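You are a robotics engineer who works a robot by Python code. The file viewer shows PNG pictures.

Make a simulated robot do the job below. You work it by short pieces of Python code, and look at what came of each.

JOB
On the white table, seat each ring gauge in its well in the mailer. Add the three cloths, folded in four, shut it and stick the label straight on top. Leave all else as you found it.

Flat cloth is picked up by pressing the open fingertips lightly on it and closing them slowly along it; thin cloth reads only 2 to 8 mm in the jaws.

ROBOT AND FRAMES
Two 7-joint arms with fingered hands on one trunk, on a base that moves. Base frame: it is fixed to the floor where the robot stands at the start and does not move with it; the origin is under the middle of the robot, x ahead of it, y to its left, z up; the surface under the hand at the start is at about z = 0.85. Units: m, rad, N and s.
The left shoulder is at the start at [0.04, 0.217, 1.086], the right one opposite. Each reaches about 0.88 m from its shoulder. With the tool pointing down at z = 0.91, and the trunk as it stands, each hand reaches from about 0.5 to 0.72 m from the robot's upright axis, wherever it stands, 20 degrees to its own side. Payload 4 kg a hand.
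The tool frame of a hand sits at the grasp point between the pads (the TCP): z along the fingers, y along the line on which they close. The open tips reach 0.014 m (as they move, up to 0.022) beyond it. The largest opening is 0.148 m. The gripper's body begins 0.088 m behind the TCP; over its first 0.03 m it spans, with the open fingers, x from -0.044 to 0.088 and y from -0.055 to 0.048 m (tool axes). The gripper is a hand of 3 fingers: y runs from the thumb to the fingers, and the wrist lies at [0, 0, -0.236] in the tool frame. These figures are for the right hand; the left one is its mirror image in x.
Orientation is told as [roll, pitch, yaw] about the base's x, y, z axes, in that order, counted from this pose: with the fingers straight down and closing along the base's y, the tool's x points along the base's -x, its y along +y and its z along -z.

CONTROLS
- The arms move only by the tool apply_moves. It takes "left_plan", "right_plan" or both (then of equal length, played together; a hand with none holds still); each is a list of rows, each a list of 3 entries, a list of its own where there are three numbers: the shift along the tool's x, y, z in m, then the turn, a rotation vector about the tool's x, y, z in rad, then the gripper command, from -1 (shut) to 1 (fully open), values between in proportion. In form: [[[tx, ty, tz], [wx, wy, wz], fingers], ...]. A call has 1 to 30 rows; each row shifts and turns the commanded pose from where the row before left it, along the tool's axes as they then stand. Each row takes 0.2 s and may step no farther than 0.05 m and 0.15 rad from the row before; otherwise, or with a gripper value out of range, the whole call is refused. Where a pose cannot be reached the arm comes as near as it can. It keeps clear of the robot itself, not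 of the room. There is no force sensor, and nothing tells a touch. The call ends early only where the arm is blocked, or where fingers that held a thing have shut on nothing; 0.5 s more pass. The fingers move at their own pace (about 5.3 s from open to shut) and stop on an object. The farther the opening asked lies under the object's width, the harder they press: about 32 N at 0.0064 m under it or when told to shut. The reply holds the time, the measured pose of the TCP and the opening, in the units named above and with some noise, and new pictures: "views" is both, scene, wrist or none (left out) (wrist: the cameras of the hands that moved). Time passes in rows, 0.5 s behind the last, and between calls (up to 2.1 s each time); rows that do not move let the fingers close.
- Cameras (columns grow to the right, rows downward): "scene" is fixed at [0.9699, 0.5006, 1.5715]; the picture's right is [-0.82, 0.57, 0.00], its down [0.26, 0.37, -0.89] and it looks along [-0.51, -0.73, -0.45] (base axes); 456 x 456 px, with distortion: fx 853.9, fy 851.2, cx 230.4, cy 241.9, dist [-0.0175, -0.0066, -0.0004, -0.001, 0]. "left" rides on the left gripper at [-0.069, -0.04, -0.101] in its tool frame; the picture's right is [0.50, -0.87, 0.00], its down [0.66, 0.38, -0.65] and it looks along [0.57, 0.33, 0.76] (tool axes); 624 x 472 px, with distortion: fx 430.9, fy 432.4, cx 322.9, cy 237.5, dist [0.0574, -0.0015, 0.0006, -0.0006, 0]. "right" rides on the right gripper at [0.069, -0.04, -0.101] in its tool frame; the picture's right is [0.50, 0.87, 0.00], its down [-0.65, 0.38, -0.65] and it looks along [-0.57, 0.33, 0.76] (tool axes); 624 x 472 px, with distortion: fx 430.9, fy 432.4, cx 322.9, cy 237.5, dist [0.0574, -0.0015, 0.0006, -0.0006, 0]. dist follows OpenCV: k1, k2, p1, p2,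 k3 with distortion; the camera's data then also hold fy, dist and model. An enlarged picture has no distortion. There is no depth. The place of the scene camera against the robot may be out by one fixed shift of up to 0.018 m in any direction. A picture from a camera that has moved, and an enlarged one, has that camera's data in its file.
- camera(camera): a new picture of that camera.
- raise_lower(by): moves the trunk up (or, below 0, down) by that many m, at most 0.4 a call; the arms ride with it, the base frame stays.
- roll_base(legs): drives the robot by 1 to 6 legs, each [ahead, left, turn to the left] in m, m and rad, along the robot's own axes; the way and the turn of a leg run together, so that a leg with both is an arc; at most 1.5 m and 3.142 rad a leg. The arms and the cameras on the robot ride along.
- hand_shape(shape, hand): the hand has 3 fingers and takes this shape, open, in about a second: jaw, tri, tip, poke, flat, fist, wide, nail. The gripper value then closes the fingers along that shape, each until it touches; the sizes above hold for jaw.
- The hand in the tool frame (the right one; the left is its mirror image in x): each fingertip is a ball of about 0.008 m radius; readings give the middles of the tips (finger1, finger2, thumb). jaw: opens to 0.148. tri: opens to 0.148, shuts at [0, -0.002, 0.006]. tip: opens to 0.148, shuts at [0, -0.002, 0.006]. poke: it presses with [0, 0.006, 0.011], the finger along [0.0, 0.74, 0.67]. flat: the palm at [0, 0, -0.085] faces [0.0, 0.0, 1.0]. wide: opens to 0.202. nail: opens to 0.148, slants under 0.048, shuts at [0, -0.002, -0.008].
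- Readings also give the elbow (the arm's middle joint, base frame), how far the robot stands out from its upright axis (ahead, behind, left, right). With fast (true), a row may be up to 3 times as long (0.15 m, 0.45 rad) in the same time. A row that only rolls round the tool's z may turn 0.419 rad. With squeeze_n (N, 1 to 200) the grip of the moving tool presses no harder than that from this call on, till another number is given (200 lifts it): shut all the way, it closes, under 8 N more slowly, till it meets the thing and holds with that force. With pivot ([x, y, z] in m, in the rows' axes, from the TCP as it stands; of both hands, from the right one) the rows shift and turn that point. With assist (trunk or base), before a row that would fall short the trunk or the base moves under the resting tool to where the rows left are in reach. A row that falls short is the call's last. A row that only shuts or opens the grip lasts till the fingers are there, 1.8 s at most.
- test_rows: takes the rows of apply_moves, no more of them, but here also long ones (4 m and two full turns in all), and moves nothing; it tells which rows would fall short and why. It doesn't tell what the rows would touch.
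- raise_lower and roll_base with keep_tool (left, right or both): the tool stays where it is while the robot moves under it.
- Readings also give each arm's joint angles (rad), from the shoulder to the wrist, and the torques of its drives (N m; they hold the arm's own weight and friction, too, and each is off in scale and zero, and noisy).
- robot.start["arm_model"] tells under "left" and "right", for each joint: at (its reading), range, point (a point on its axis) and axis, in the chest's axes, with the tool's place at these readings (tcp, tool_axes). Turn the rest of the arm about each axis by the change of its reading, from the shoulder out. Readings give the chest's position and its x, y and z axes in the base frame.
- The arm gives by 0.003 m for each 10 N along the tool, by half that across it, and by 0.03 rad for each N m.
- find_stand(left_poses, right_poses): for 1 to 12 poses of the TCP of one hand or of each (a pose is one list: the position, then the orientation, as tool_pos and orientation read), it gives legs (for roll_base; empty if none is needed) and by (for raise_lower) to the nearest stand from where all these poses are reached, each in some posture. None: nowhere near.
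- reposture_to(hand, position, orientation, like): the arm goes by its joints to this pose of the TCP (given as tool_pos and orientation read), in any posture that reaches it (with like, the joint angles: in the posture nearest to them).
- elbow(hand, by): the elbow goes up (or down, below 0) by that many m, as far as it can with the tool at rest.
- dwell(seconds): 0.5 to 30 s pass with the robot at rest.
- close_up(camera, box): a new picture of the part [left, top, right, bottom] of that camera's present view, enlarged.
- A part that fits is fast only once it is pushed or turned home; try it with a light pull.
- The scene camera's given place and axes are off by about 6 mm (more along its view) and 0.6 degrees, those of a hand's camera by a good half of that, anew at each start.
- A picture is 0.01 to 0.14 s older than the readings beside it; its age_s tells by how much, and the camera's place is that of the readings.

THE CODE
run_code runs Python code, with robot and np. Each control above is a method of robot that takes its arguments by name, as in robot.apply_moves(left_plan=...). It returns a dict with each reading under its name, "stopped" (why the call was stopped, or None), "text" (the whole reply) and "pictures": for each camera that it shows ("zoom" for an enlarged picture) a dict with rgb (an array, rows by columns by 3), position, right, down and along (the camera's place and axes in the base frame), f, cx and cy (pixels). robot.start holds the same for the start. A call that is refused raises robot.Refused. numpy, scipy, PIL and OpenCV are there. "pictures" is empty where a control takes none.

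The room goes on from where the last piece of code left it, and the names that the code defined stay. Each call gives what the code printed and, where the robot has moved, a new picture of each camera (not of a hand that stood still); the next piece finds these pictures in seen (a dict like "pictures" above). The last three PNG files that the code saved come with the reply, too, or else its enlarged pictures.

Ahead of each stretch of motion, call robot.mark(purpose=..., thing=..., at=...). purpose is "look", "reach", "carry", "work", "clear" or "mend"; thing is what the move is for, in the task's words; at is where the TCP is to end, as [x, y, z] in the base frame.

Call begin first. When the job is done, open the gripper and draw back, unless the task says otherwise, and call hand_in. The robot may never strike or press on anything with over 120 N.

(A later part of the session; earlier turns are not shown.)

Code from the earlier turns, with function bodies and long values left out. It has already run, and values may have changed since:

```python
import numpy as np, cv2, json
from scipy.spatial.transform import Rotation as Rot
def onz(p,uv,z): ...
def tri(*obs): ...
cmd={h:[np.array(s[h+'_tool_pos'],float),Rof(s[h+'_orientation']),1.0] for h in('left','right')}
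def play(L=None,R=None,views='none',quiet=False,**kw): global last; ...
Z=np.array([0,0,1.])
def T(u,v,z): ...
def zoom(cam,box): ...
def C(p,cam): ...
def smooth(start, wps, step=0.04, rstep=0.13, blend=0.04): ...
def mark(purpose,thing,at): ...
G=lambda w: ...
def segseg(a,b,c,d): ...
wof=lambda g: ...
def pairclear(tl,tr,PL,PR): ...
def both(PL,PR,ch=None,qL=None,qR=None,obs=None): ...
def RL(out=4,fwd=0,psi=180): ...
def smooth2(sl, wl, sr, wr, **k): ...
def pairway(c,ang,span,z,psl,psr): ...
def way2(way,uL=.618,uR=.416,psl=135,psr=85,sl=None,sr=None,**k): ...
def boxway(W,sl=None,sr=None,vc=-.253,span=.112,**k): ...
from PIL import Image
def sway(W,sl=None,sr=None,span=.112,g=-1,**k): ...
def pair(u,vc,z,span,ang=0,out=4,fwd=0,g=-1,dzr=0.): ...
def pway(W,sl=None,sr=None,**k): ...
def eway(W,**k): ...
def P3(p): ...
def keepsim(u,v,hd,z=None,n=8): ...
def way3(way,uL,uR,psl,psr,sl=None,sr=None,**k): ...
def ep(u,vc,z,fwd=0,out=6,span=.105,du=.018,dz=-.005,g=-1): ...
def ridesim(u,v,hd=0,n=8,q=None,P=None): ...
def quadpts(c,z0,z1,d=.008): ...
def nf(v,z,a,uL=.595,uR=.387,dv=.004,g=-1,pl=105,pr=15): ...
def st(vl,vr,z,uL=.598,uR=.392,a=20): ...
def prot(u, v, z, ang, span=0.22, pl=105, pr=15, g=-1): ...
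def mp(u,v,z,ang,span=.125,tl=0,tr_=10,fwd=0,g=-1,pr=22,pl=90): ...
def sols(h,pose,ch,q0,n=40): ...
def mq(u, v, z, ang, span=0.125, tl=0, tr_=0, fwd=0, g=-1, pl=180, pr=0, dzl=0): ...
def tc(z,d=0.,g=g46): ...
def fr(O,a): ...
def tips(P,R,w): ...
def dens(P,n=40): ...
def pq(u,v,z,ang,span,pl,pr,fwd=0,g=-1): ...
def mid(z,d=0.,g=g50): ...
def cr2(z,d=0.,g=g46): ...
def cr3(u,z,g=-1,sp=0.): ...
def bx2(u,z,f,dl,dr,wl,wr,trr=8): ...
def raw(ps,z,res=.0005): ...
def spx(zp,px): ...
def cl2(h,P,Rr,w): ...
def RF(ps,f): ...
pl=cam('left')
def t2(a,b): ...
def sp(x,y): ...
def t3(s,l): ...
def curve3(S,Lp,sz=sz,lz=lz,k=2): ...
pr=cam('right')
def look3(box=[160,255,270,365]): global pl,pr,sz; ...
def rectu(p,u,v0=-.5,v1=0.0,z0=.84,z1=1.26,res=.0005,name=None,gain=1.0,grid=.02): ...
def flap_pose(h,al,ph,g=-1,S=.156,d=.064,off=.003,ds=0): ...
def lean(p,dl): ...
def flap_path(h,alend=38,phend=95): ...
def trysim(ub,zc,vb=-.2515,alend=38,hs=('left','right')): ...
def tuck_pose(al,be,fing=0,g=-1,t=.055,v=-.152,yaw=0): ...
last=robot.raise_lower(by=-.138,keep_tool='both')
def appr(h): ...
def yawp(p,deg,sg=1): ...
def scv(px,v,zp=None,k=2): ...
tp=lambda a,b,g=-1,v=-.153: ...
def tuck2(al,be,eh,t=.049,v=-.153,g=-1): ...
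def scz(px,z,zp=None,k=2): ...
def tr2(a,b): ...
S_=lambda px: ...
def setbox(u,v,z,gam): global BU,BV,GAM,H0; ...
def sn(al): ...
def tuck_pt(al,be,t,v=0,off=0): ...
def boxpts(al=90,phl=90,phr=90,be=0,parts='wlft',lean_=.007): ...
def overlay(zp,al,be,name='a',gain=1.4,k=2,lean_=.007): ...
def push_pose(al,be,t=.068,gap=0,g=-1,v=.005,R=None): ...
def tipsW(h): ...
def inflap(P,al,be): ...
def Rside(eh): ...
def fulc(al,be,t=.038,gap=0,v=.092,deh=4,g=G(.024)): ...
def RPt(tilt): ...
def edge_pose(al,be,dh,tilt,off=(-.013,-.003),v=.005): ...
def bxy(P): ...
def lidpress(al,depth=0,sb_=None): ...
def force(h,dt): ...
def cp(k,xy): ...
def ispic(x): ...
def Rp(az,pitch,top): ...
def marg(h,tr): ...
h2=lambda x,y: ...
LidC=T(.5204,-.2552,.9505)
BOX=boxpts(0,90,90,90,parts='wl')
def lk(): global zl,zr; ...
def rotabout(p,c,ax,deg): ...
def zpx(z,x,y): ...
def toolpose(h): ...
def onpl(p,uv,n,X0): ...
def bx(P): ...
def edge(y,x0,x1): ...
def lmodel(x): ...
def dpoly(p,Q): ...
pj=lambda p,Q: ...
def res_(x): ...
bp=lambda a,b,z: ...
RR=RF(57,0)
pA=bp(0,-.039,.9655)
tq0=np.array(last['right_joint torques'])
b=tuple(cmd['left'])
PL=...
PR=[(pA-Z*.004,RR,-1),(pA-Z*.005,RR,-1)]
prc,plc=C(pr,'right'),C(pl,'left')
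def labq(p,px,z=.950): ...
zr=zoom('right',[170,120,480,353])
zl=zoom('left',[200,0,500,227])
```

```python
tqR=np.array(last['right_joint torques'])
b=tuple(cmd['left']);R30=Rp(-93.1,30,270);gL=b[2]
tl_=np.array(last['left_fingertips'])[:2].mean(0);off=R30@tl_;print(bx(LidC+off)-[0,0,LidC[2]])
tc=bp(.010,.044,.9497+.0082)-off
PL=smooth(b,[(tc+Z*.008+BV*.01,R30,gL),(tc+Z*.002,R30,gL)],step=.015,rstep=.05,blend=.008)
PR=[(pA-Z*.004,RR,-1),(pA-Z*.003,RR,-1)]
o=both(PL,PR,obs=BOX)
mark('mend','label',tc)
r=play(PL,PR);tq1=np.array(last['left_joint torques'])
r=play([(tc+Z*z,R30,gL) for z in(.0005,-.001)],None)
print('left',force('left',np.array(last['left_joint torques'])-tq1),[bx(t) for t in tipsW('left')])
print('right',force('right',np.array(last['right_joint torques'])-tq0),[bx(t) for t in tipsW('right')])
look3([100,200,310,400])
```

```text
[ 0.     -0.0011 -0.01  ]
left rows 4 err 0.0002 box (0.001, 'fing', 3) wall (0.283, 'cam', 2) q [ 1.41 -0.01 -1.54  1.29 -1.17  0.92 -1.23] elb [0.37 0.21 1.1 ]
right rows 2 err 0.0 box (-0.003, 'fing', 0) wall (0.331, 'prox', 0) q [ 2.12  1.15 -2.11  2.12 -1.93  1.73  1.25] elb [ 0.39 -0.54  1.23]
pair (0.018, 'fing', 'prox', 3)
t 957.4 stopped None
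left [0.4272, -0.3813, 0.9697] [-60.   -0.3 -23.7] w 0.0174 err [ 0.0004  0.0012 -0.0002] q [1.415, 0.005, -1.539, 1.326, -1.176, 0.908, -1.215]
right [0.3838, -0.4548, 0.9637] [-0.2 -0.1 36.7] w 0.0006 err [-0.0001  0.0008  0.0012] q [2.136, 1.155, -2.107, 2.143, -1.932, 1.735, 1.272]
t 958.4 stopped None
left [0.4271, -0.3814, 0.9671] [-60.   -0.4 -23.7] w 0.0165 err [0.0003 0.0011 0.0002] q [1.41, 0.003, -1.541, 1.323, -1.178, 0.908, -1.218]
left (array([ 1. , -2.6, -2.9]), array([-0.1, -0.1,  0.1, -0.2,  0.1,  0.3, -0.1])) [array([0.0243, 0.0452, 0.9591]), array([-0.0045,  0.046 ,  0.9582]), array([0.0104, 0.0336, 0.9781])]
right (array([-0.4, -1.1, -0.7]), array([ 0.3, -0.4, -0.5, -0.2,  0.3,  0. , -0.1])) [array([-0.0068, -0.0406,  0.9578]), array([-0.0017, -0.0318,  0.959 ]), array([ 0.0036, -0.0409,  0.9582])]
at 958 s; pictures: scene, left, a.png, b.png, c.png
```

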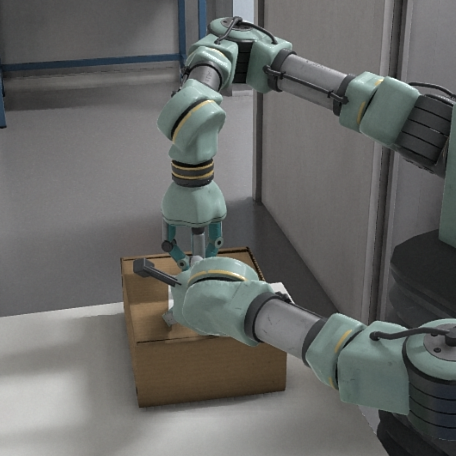

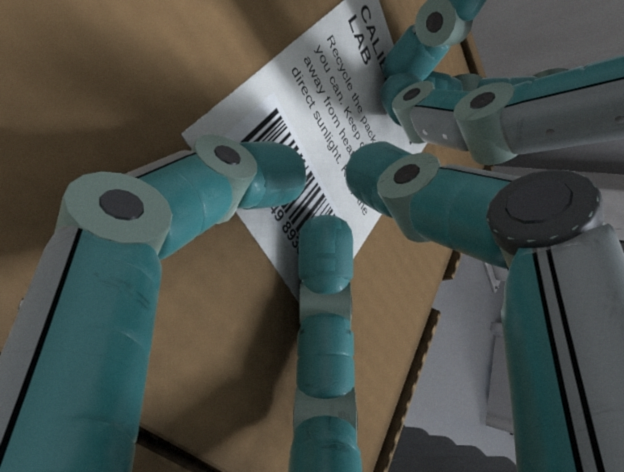

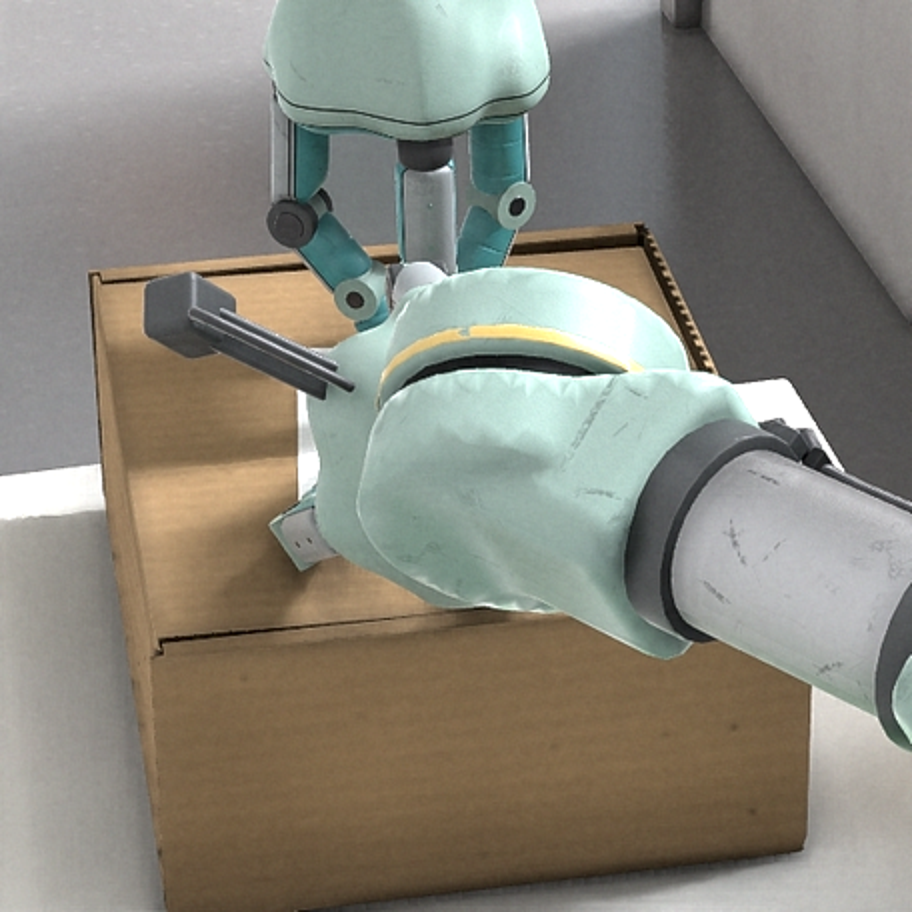

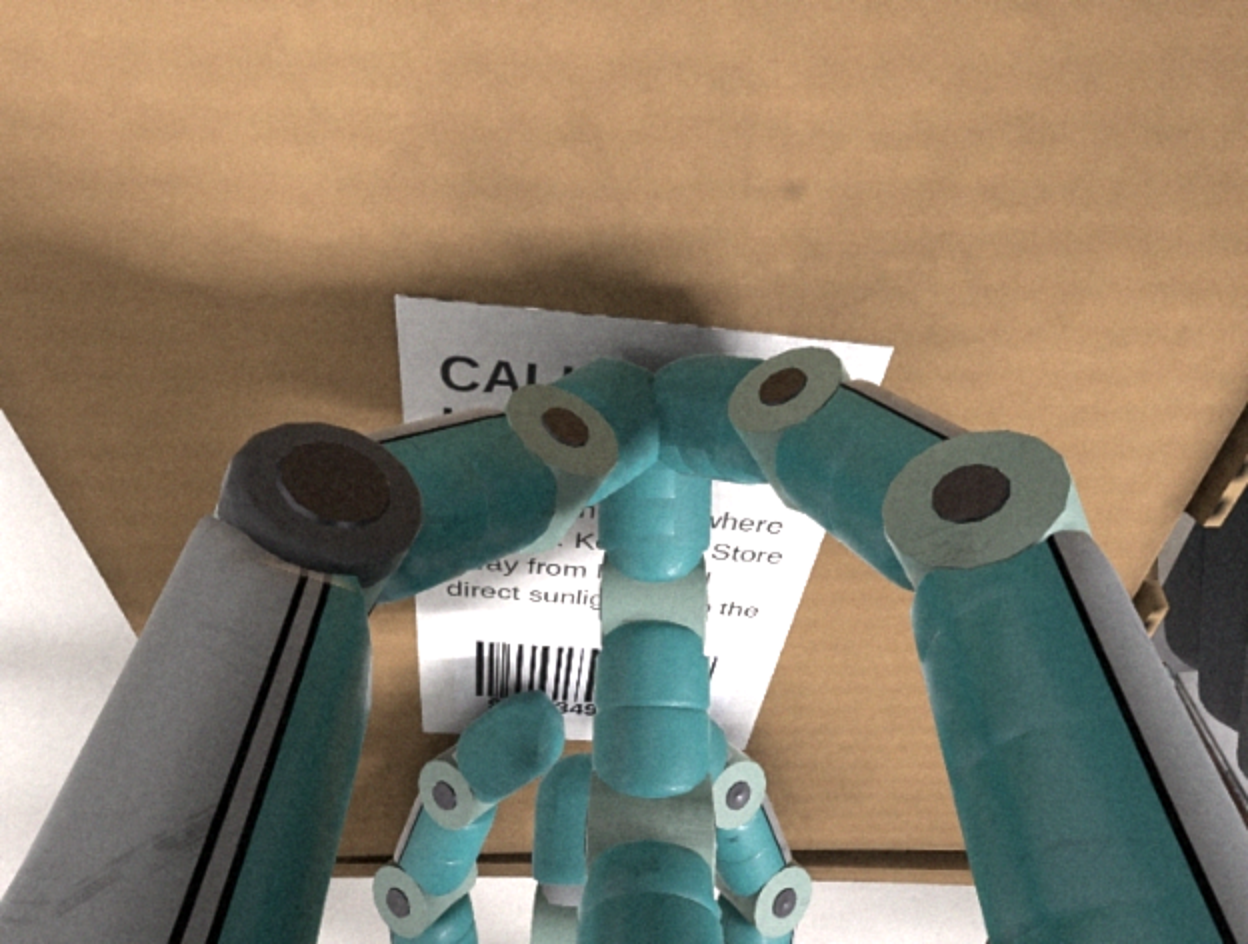

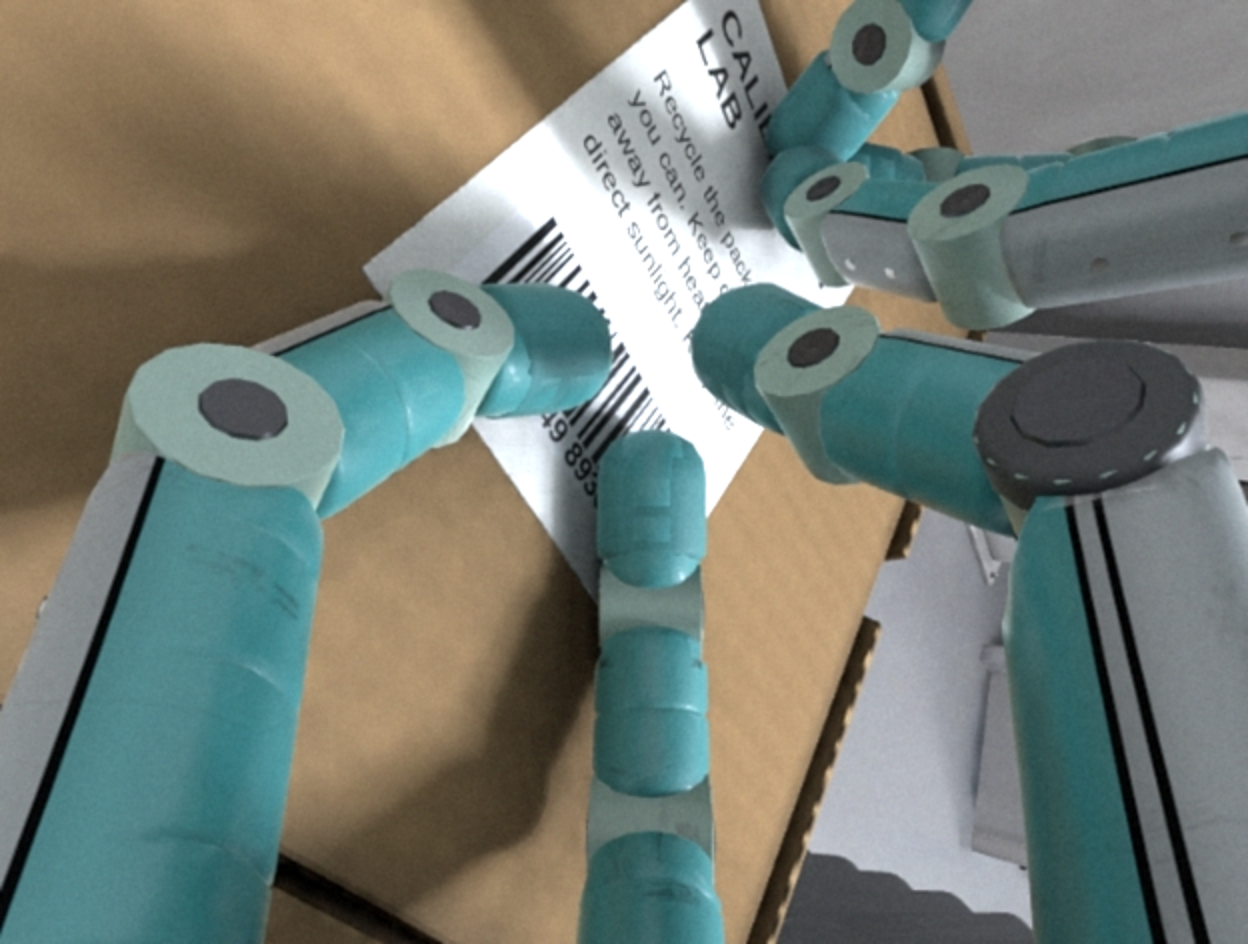

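```python
pv=bp(-.0015,-.038,.95);bl,br=tuple(cmd['left']),tuple(cmd['right'])
ang=[.7,1.7,3,4.3,5.5,6.4]
PL=[rotabout((bl[0]-Z*.0002*a/6.4,bl[1],bl[2]),pv,Z,a) for a in ang];PR=[rotabout(br,pv,Z,a) for a in ang]
mark('mend','label',PL[-1][0])
r=play(PL,PR)
print('left',force('left',np.array(last['left_joint torques'])-tq1),[bx(t) for t in tipsW('left')])
print('right',force('right',np.array(last['right_joint torques'])-tq0),[bx(t) for t in tipsW('right')])
look3([100,200,310,400])
```

```text
t 960.3 stopped None
left [0.4185, -0.3771, 0.9675] [-59.9  -0.4 -17.2] w 0.0162 err [-0.      0.001   0.0008] q [1.447, 0.059, -1.606, 1.497, -1.26, 0.688, -0.913]
right [0.3835, -0.4545, 0.964] [ 0.2 -0.1 43.1] w 0.0 err [-0.0006  0.001   0.0015] q [2.14, 1.154, -2.112, 2.138, -1.923, 1.733, 1.155]
left (array([-1.4,  2.9, -1.8]), array([ 0. ,  0. , -0.1,  0.1, -0. , -0.1,  0.1])) [array([0.0142, 0.0468, 0.958 ]), array([-0.0135,  0.0434,  0.9575]), array([0.0023, 0.0342, 0.9785])]
right (array([-0.2,  2.3, -2.2]), array([ 0.2, -0.3, -0.3, -0.1,  0. ,  0.1, -0.1])) [array([-0.0076, -0.0421,  0.959 ]), array([-0.0022, -0.0317,  0.9598]), array([ 0.004 , -0.0402,  0.959 ])]
at 960 s; pictures: scene, right, left, a.png, b.png, c.png
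```

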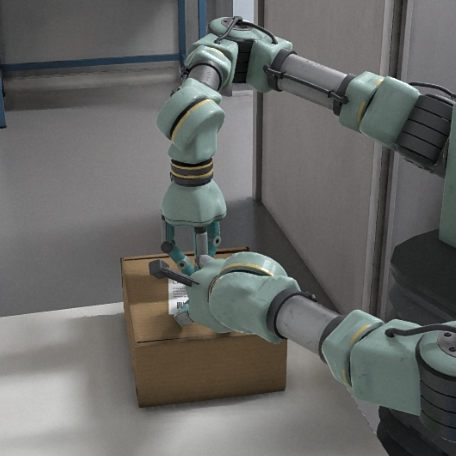

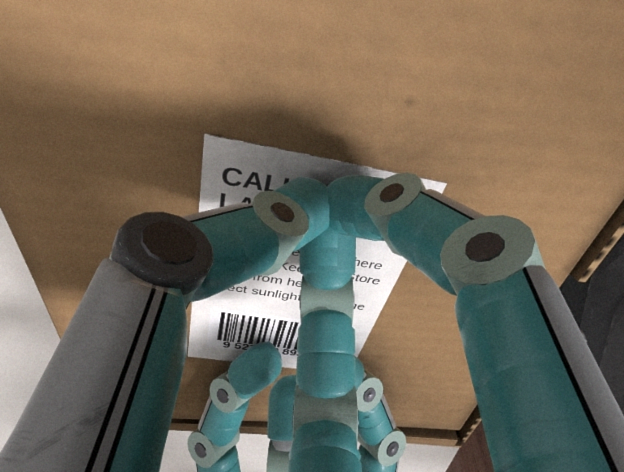

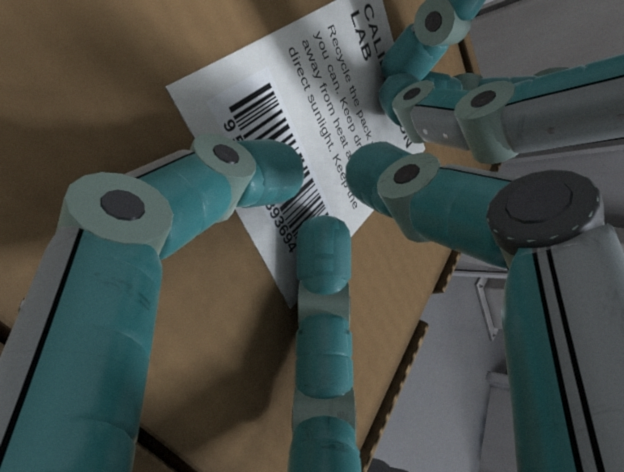

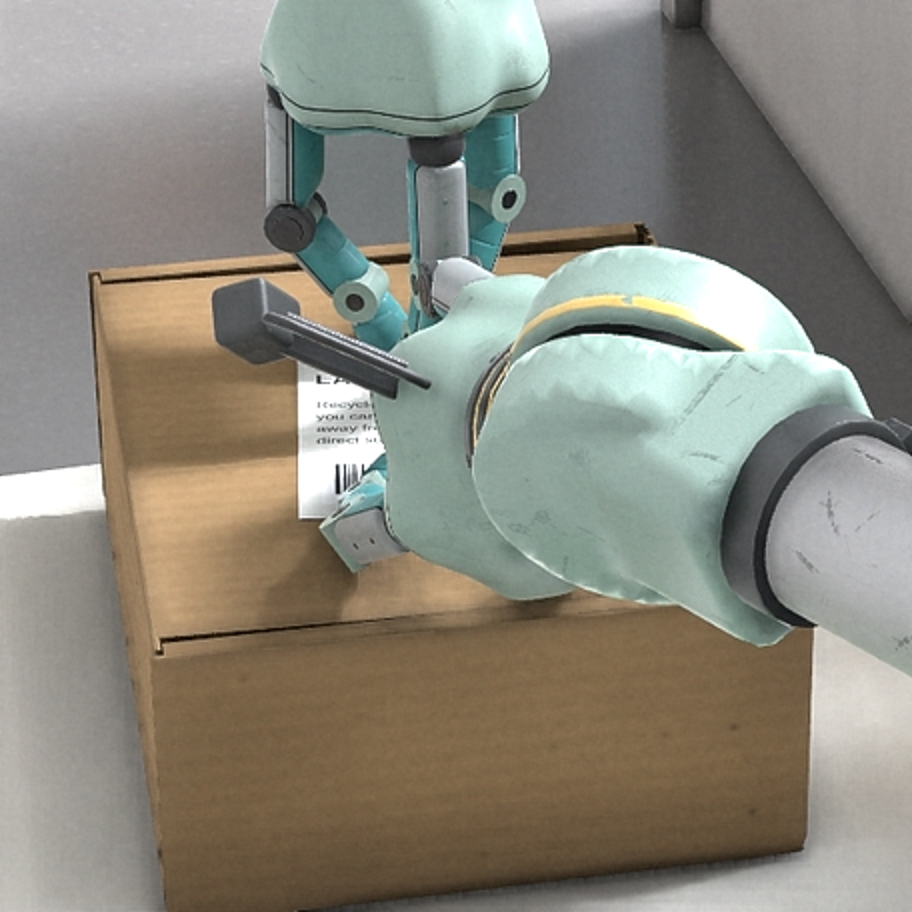

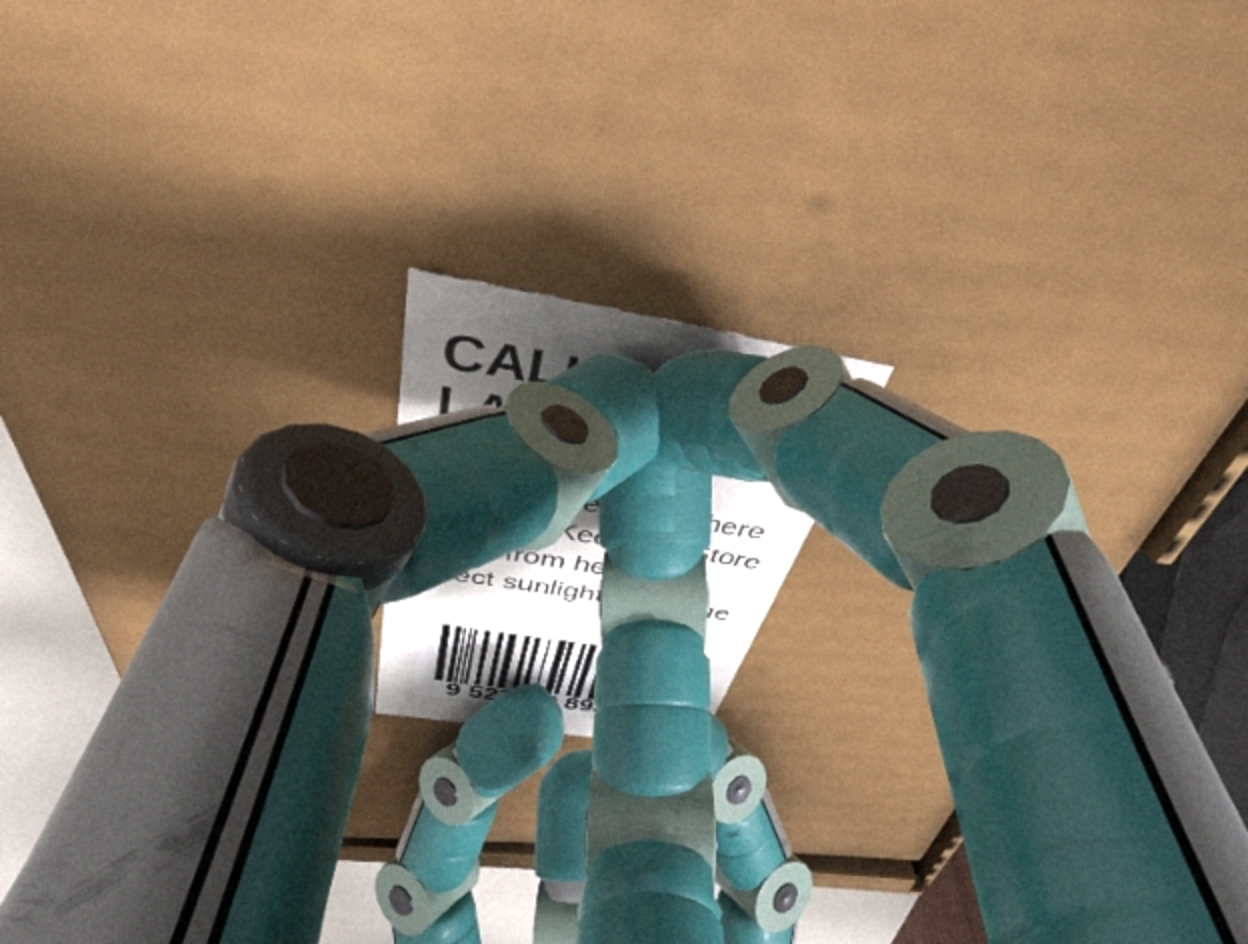

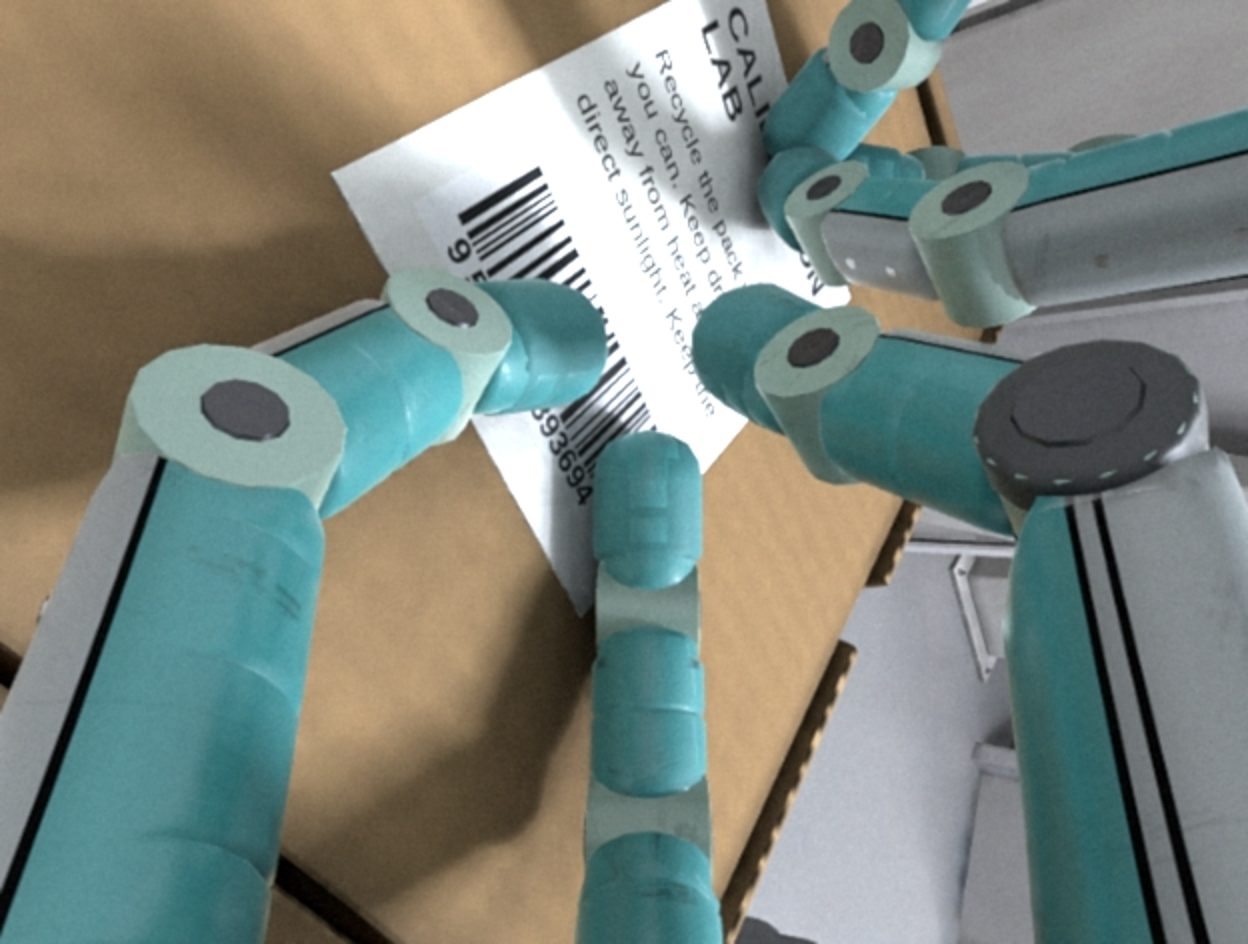

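```python
bl=tuple(cmd['left']);Rq=bl[1]@Rot.from_euler('z',np.radians(8)).as_matrix()
tip1=np.array(last['left_fingertips'])[1];print(tip1);off=Rq@tip1
at=lambda a,b,z:(bp(a,b,z)-off,Rq,bl[2])
PL=smooth(bl,[(bl[0]+Z*.006+BU*.004,bl[1],bl[2]),at(.052,.047,.965),at(.0565,.047,.960)],step=.02,rstep=.06,blend=.008)
o=both(PL,[tuple(cmd['right'])],obs=BOX)
print([bx(PL[-1][0]+Rq@np.array(t)) for t in last['left_fingertips']])
mark('mend','label',at(.042,.047,.9555)[0])
r=play(PL,None);tq1=np.array(last['left_joint torques'])
r=play([at(.0565,.047,z) for z in(.9575,.955)],None)
print('left',force('left',np.array(last['left_joint torques'])-tq1),[bx(t) for t in tipsW('left')])
look3([100,200,310,400])
```

```text
[0.0141 0.0076 0.0066]
left rows 5 err 0.0 box (0.001, 'fing', 4) wall (0.238, 'cam', 4) q [ 1.41 -0.09 -1.5   1.06 -1.18  0.96 -1.41] elb [0.37 0.18 1.1 ]
right rows 1 err 0.0 box (-0.003, 'fing', 0) wall (0.327, 'prox', 0) q [ 2.13  1.15 -2.12  2.12 -1.93  1.72  1.15] elb [ 0.39 -0.54  1.23]
pair (0.02, 'fing', 'prox', 0)
[array([0.0841, 0.0485, 0.9636]), array([0.0565, 0.047 , 0.96  ]), array([0.0692, 0.0367, 0.9825])]
t 961.8 stopped None
left [0.4821, -0.4011, 0.9713] [-59.9  -6.9 -21. ] w 0.0168 err [-0.0007  0.0012 -0.0002] q [1.41, -0.07, -1.501, 1.11, -1.189, 0.941, -1.381]
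t 962.8 stopped None
left [0.4826, -0.401, 0.9688] [-59.8  -6.7 -21. ] w 0.0157 err [-0.0002  0.0013  0.0023] q [1.405, -0.075, -1.501, 1.096, -1.187, 0.948, -1.393]
left (array([ 3.6, -4.1, -3.5]), array([ 1.2, -0.4, -1.1, -0.5,  0. ,  0.6, -0.2])) [array([0.0834, 0.0497, 0.9609]), array([0.0555, 0.0476, 0.9601]), array([0.0685, 0.0378, 0.9798])]
at 963 s; pictures: scene, left, a.png, b.png, c.png
```

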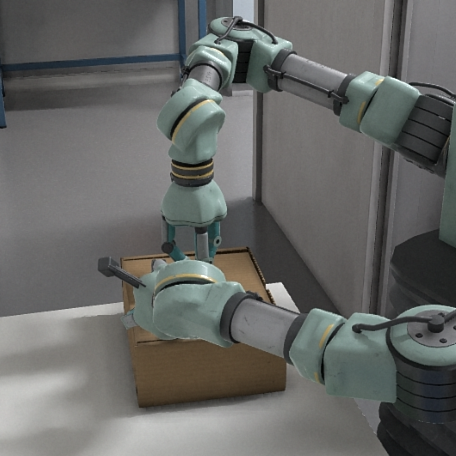

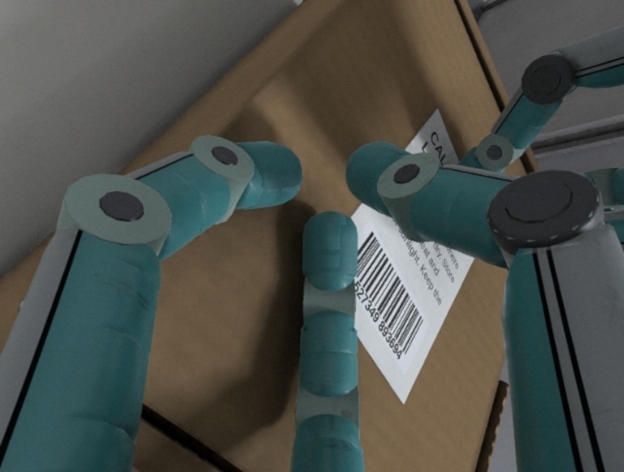

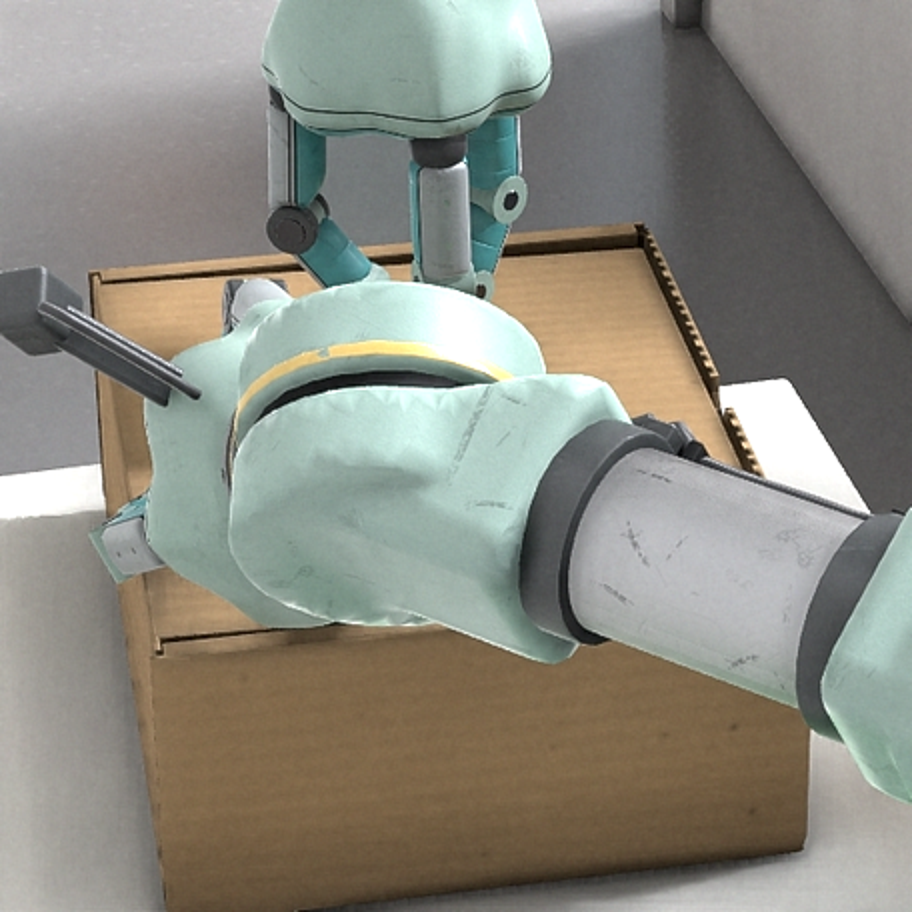

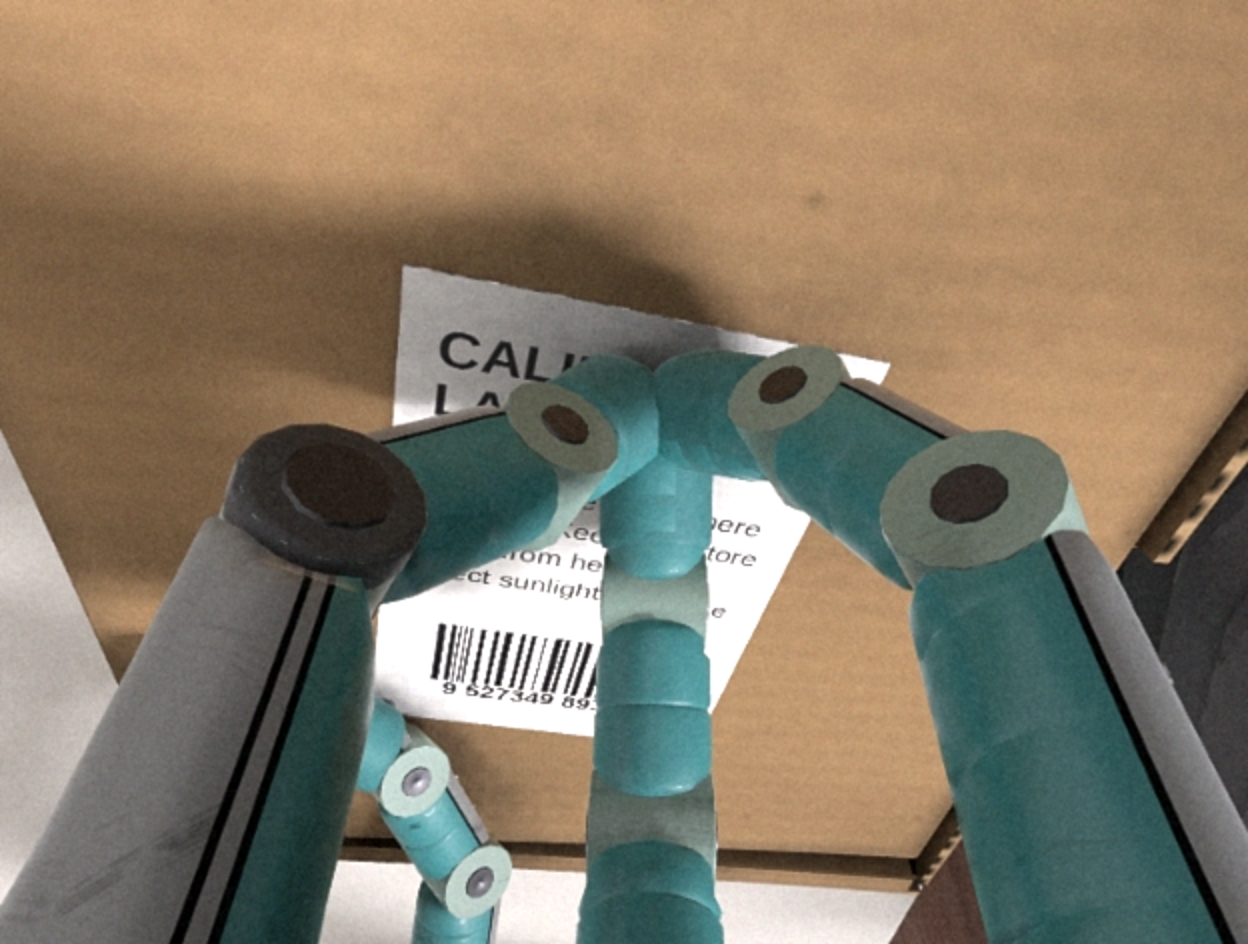

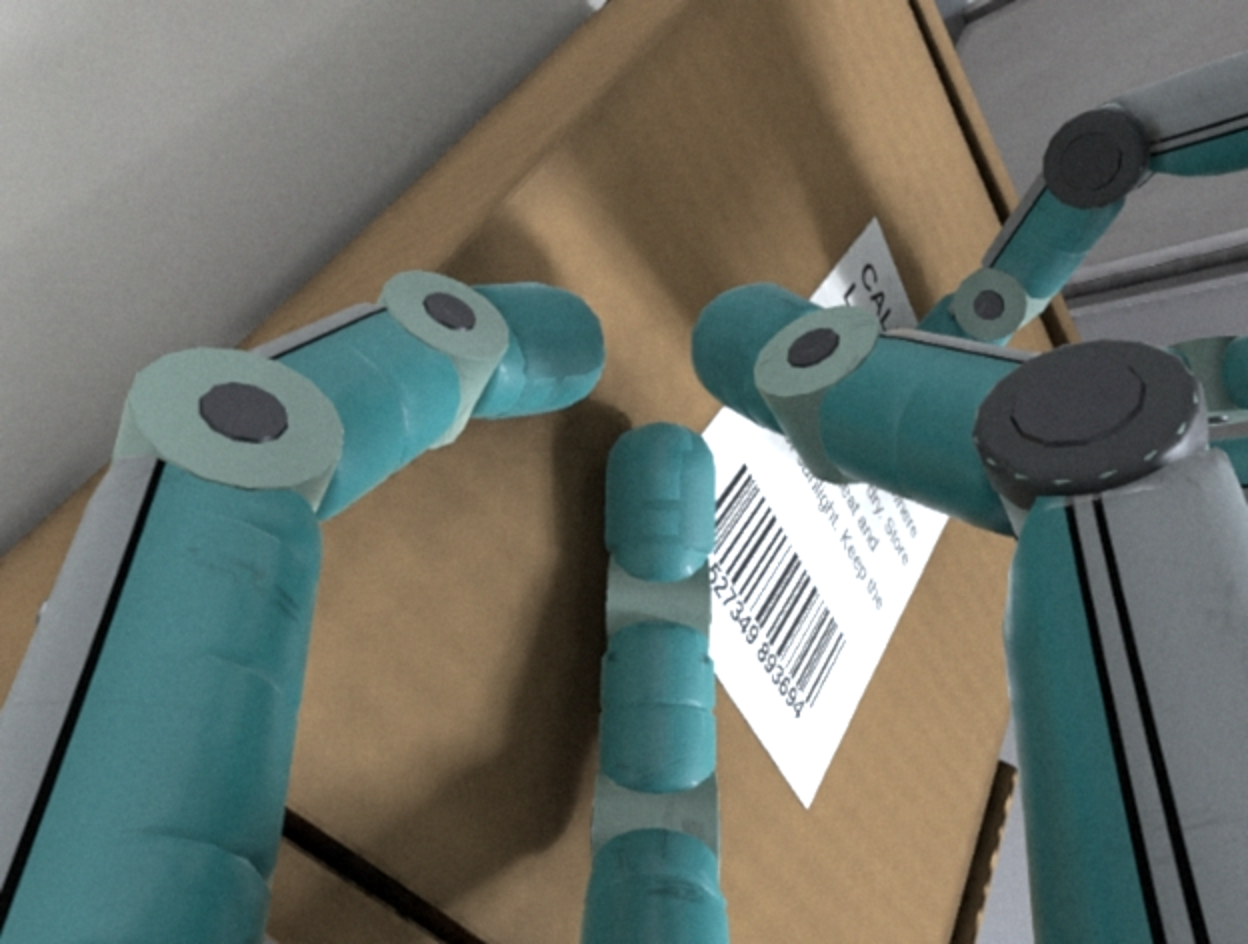

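```python
PL=[at(a,.047,.955-(.0565-a)*.03) for a in(.0545,.052,.0495,.047,.0445,.042)]
r=play(PL,None)
print('left',force('left',np.array(last['left_joint torques'])-tq1),[bx(t) for t in tipsW('left')])
look3([100,200,310,400])
```

```text
t 964.7 stopped None
left [0.471, -0.3961, 0.9696] [-59.9  -6.8 -20.9] w 0.0162 err [0.0015 0.0004 0.0035] q [1.408, -0.04, -1.513, 1.19, -1.204, 0.895, -1.318]
left (array([-1.7,  0.1, -7. ]), array([ 1.1, -0.3, -1. , -0.2,  0.1,  0.3, -0.1])) [array([0.0709, 0.0495, 0.9617]), array([0.0444, 0.0487, 0.9586]), array([0.0559, 0.0377, 0.9806])]
at 965 s; pictures: scene, left, a.png, b.png, c.png
```

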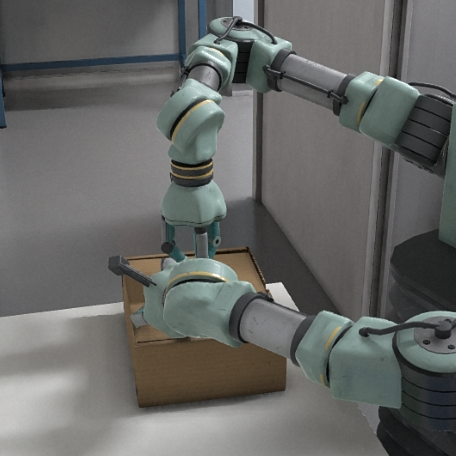

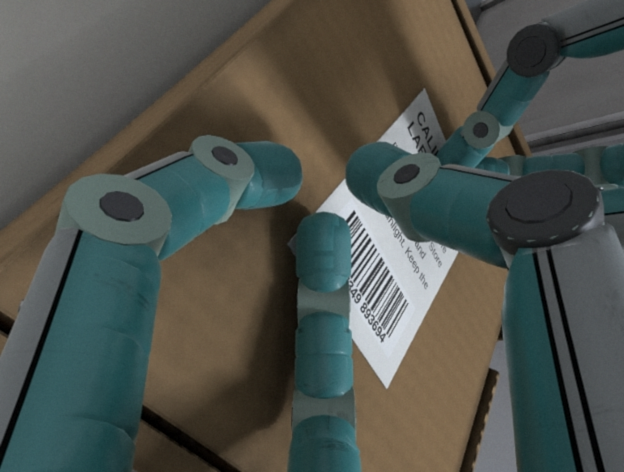

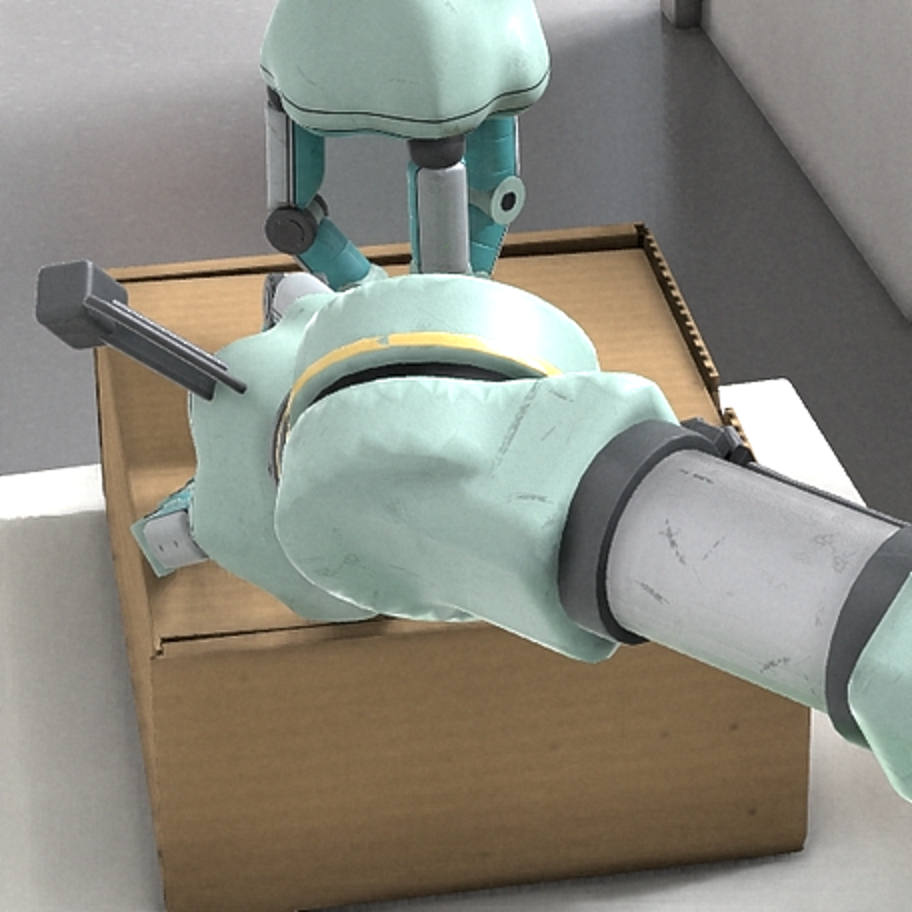

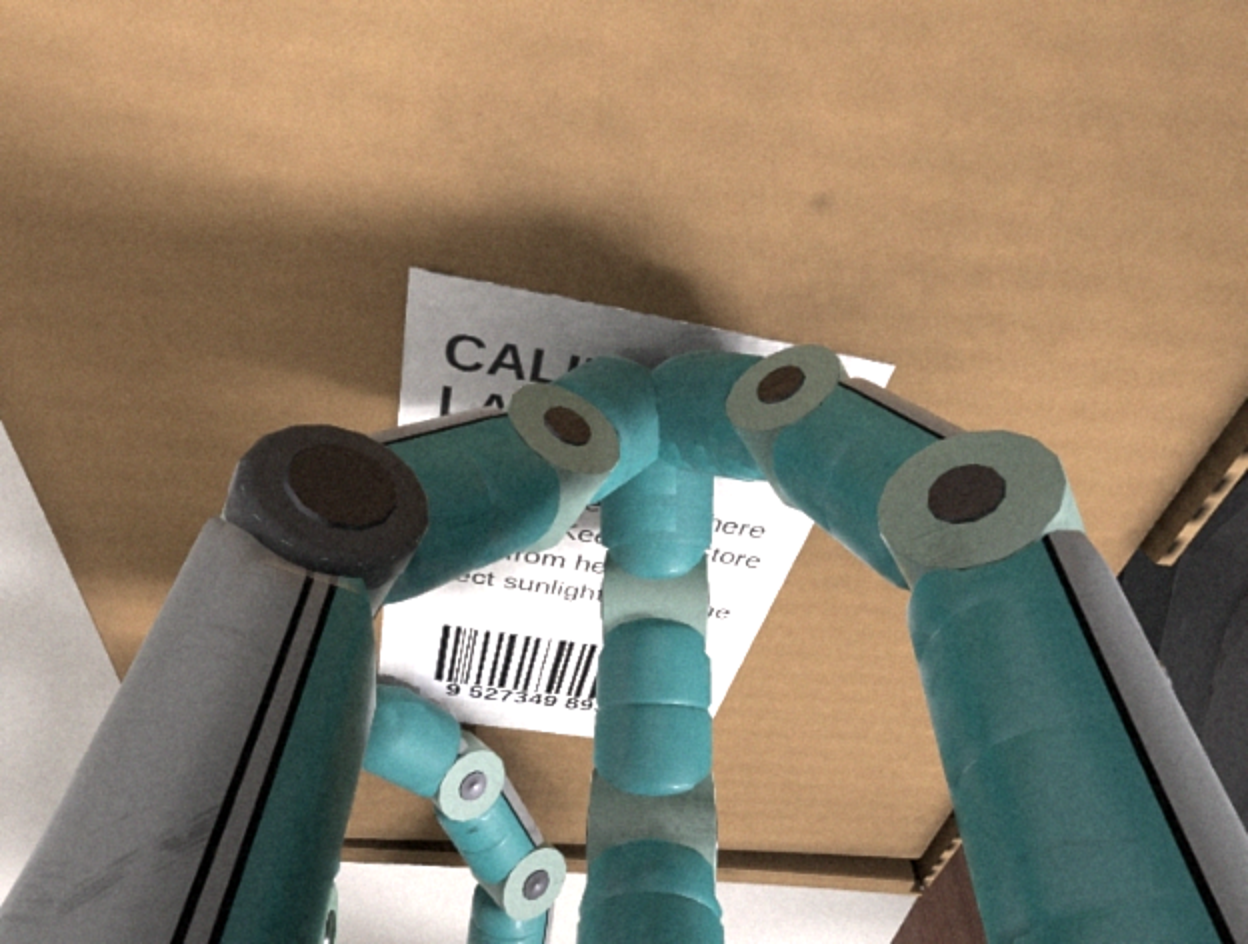

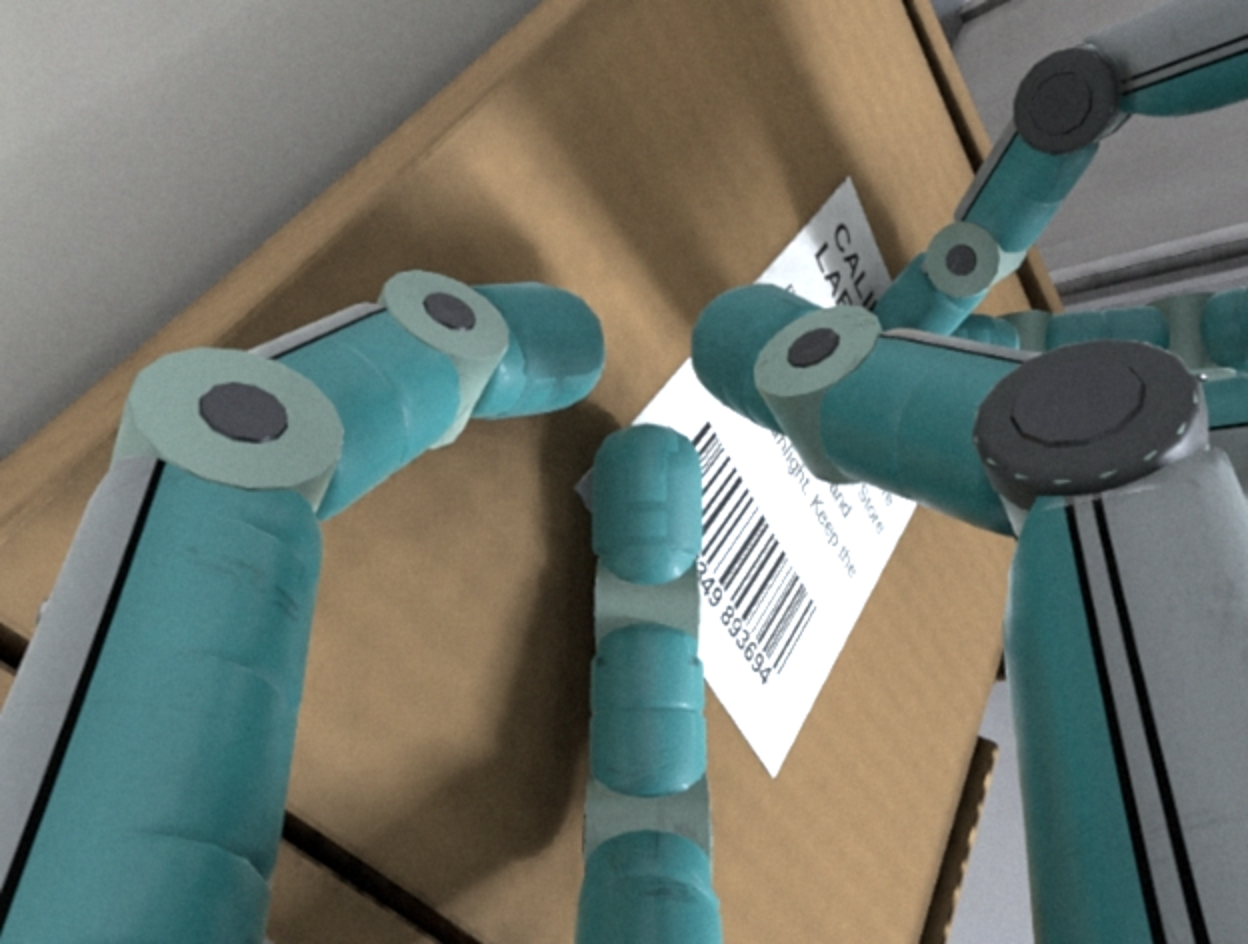

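```python
bl,br=tuple(cmd['left']),tuple(cmd['right'])
endL=T(.45,.04,1.04)
PL=smooth(bl,[(bl[0]+Z*.035+BV*.015,bl[1],bl[2]),(endL,bl[1],G(.06))],step=.03,blend=.03)
PR=[br]*3+[(bp(0,-.039,z),br[1],-1) for z in(.9612,.96,.959)]
o=both(PL,PR,obs=BOX)
mark('work','label',PR[-1][0])
r=play(PL,PR)
print('right',force('right',np.array(last['right_joint torques'])-tq0),[bx(t) for t in tipsW('right')])
look3([100,200,310,410])
```

```text
left rows 12 err 0.0 box (0.012, 'fing', 0) wall (0.252, 'cam', 0) q [ 1.49  0.71 -1.43  1.86 -1.12  1.06 -1.35] elb [0.23 0.43 1.13]
right rows 6 err 0.0001 box (-0.006, 'fing', 5) wall (0.327, 'prox', 0) q [ 2.12  1.15 -2.12  2.12 -1.93  1.71  1.15] elb [ 0.39 -0.54  1.23]
pair (0.052, 'fing', 'prox', 0)
t 968.4 stopped None
left [0.4359, -0.1177, 1.04] [-59.9  -6.9 -20.9] w 0.06 err [-0.      0.0009  0.    ] q [1.482, 0.721, -1.426, 1.873, -1.126, 1.051, -1.344]
right [0.3839, -0.4541, 0.9633] [ 0.  -0.1 43.1] w 0.0 err [-0.      0.0015  0.0043] q [2.154, 1.15, -2.14, 2.135, -1.916, 1.71, 1.161]
right (array([ 0.6,  1.2, -7.9]), array([ 0.2, -0.4, -0.4, -0.1,  0.1,  0.1, -0.1])) [array([-0.0055, -0.0427,  0.959 ]), array([-0.0036, -0.0325,  0.9582]), array([ 0.0026, -0.0393,  0.9581])]
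at 968 s; pictures: scene, left, a.png, b.png, c.png
```

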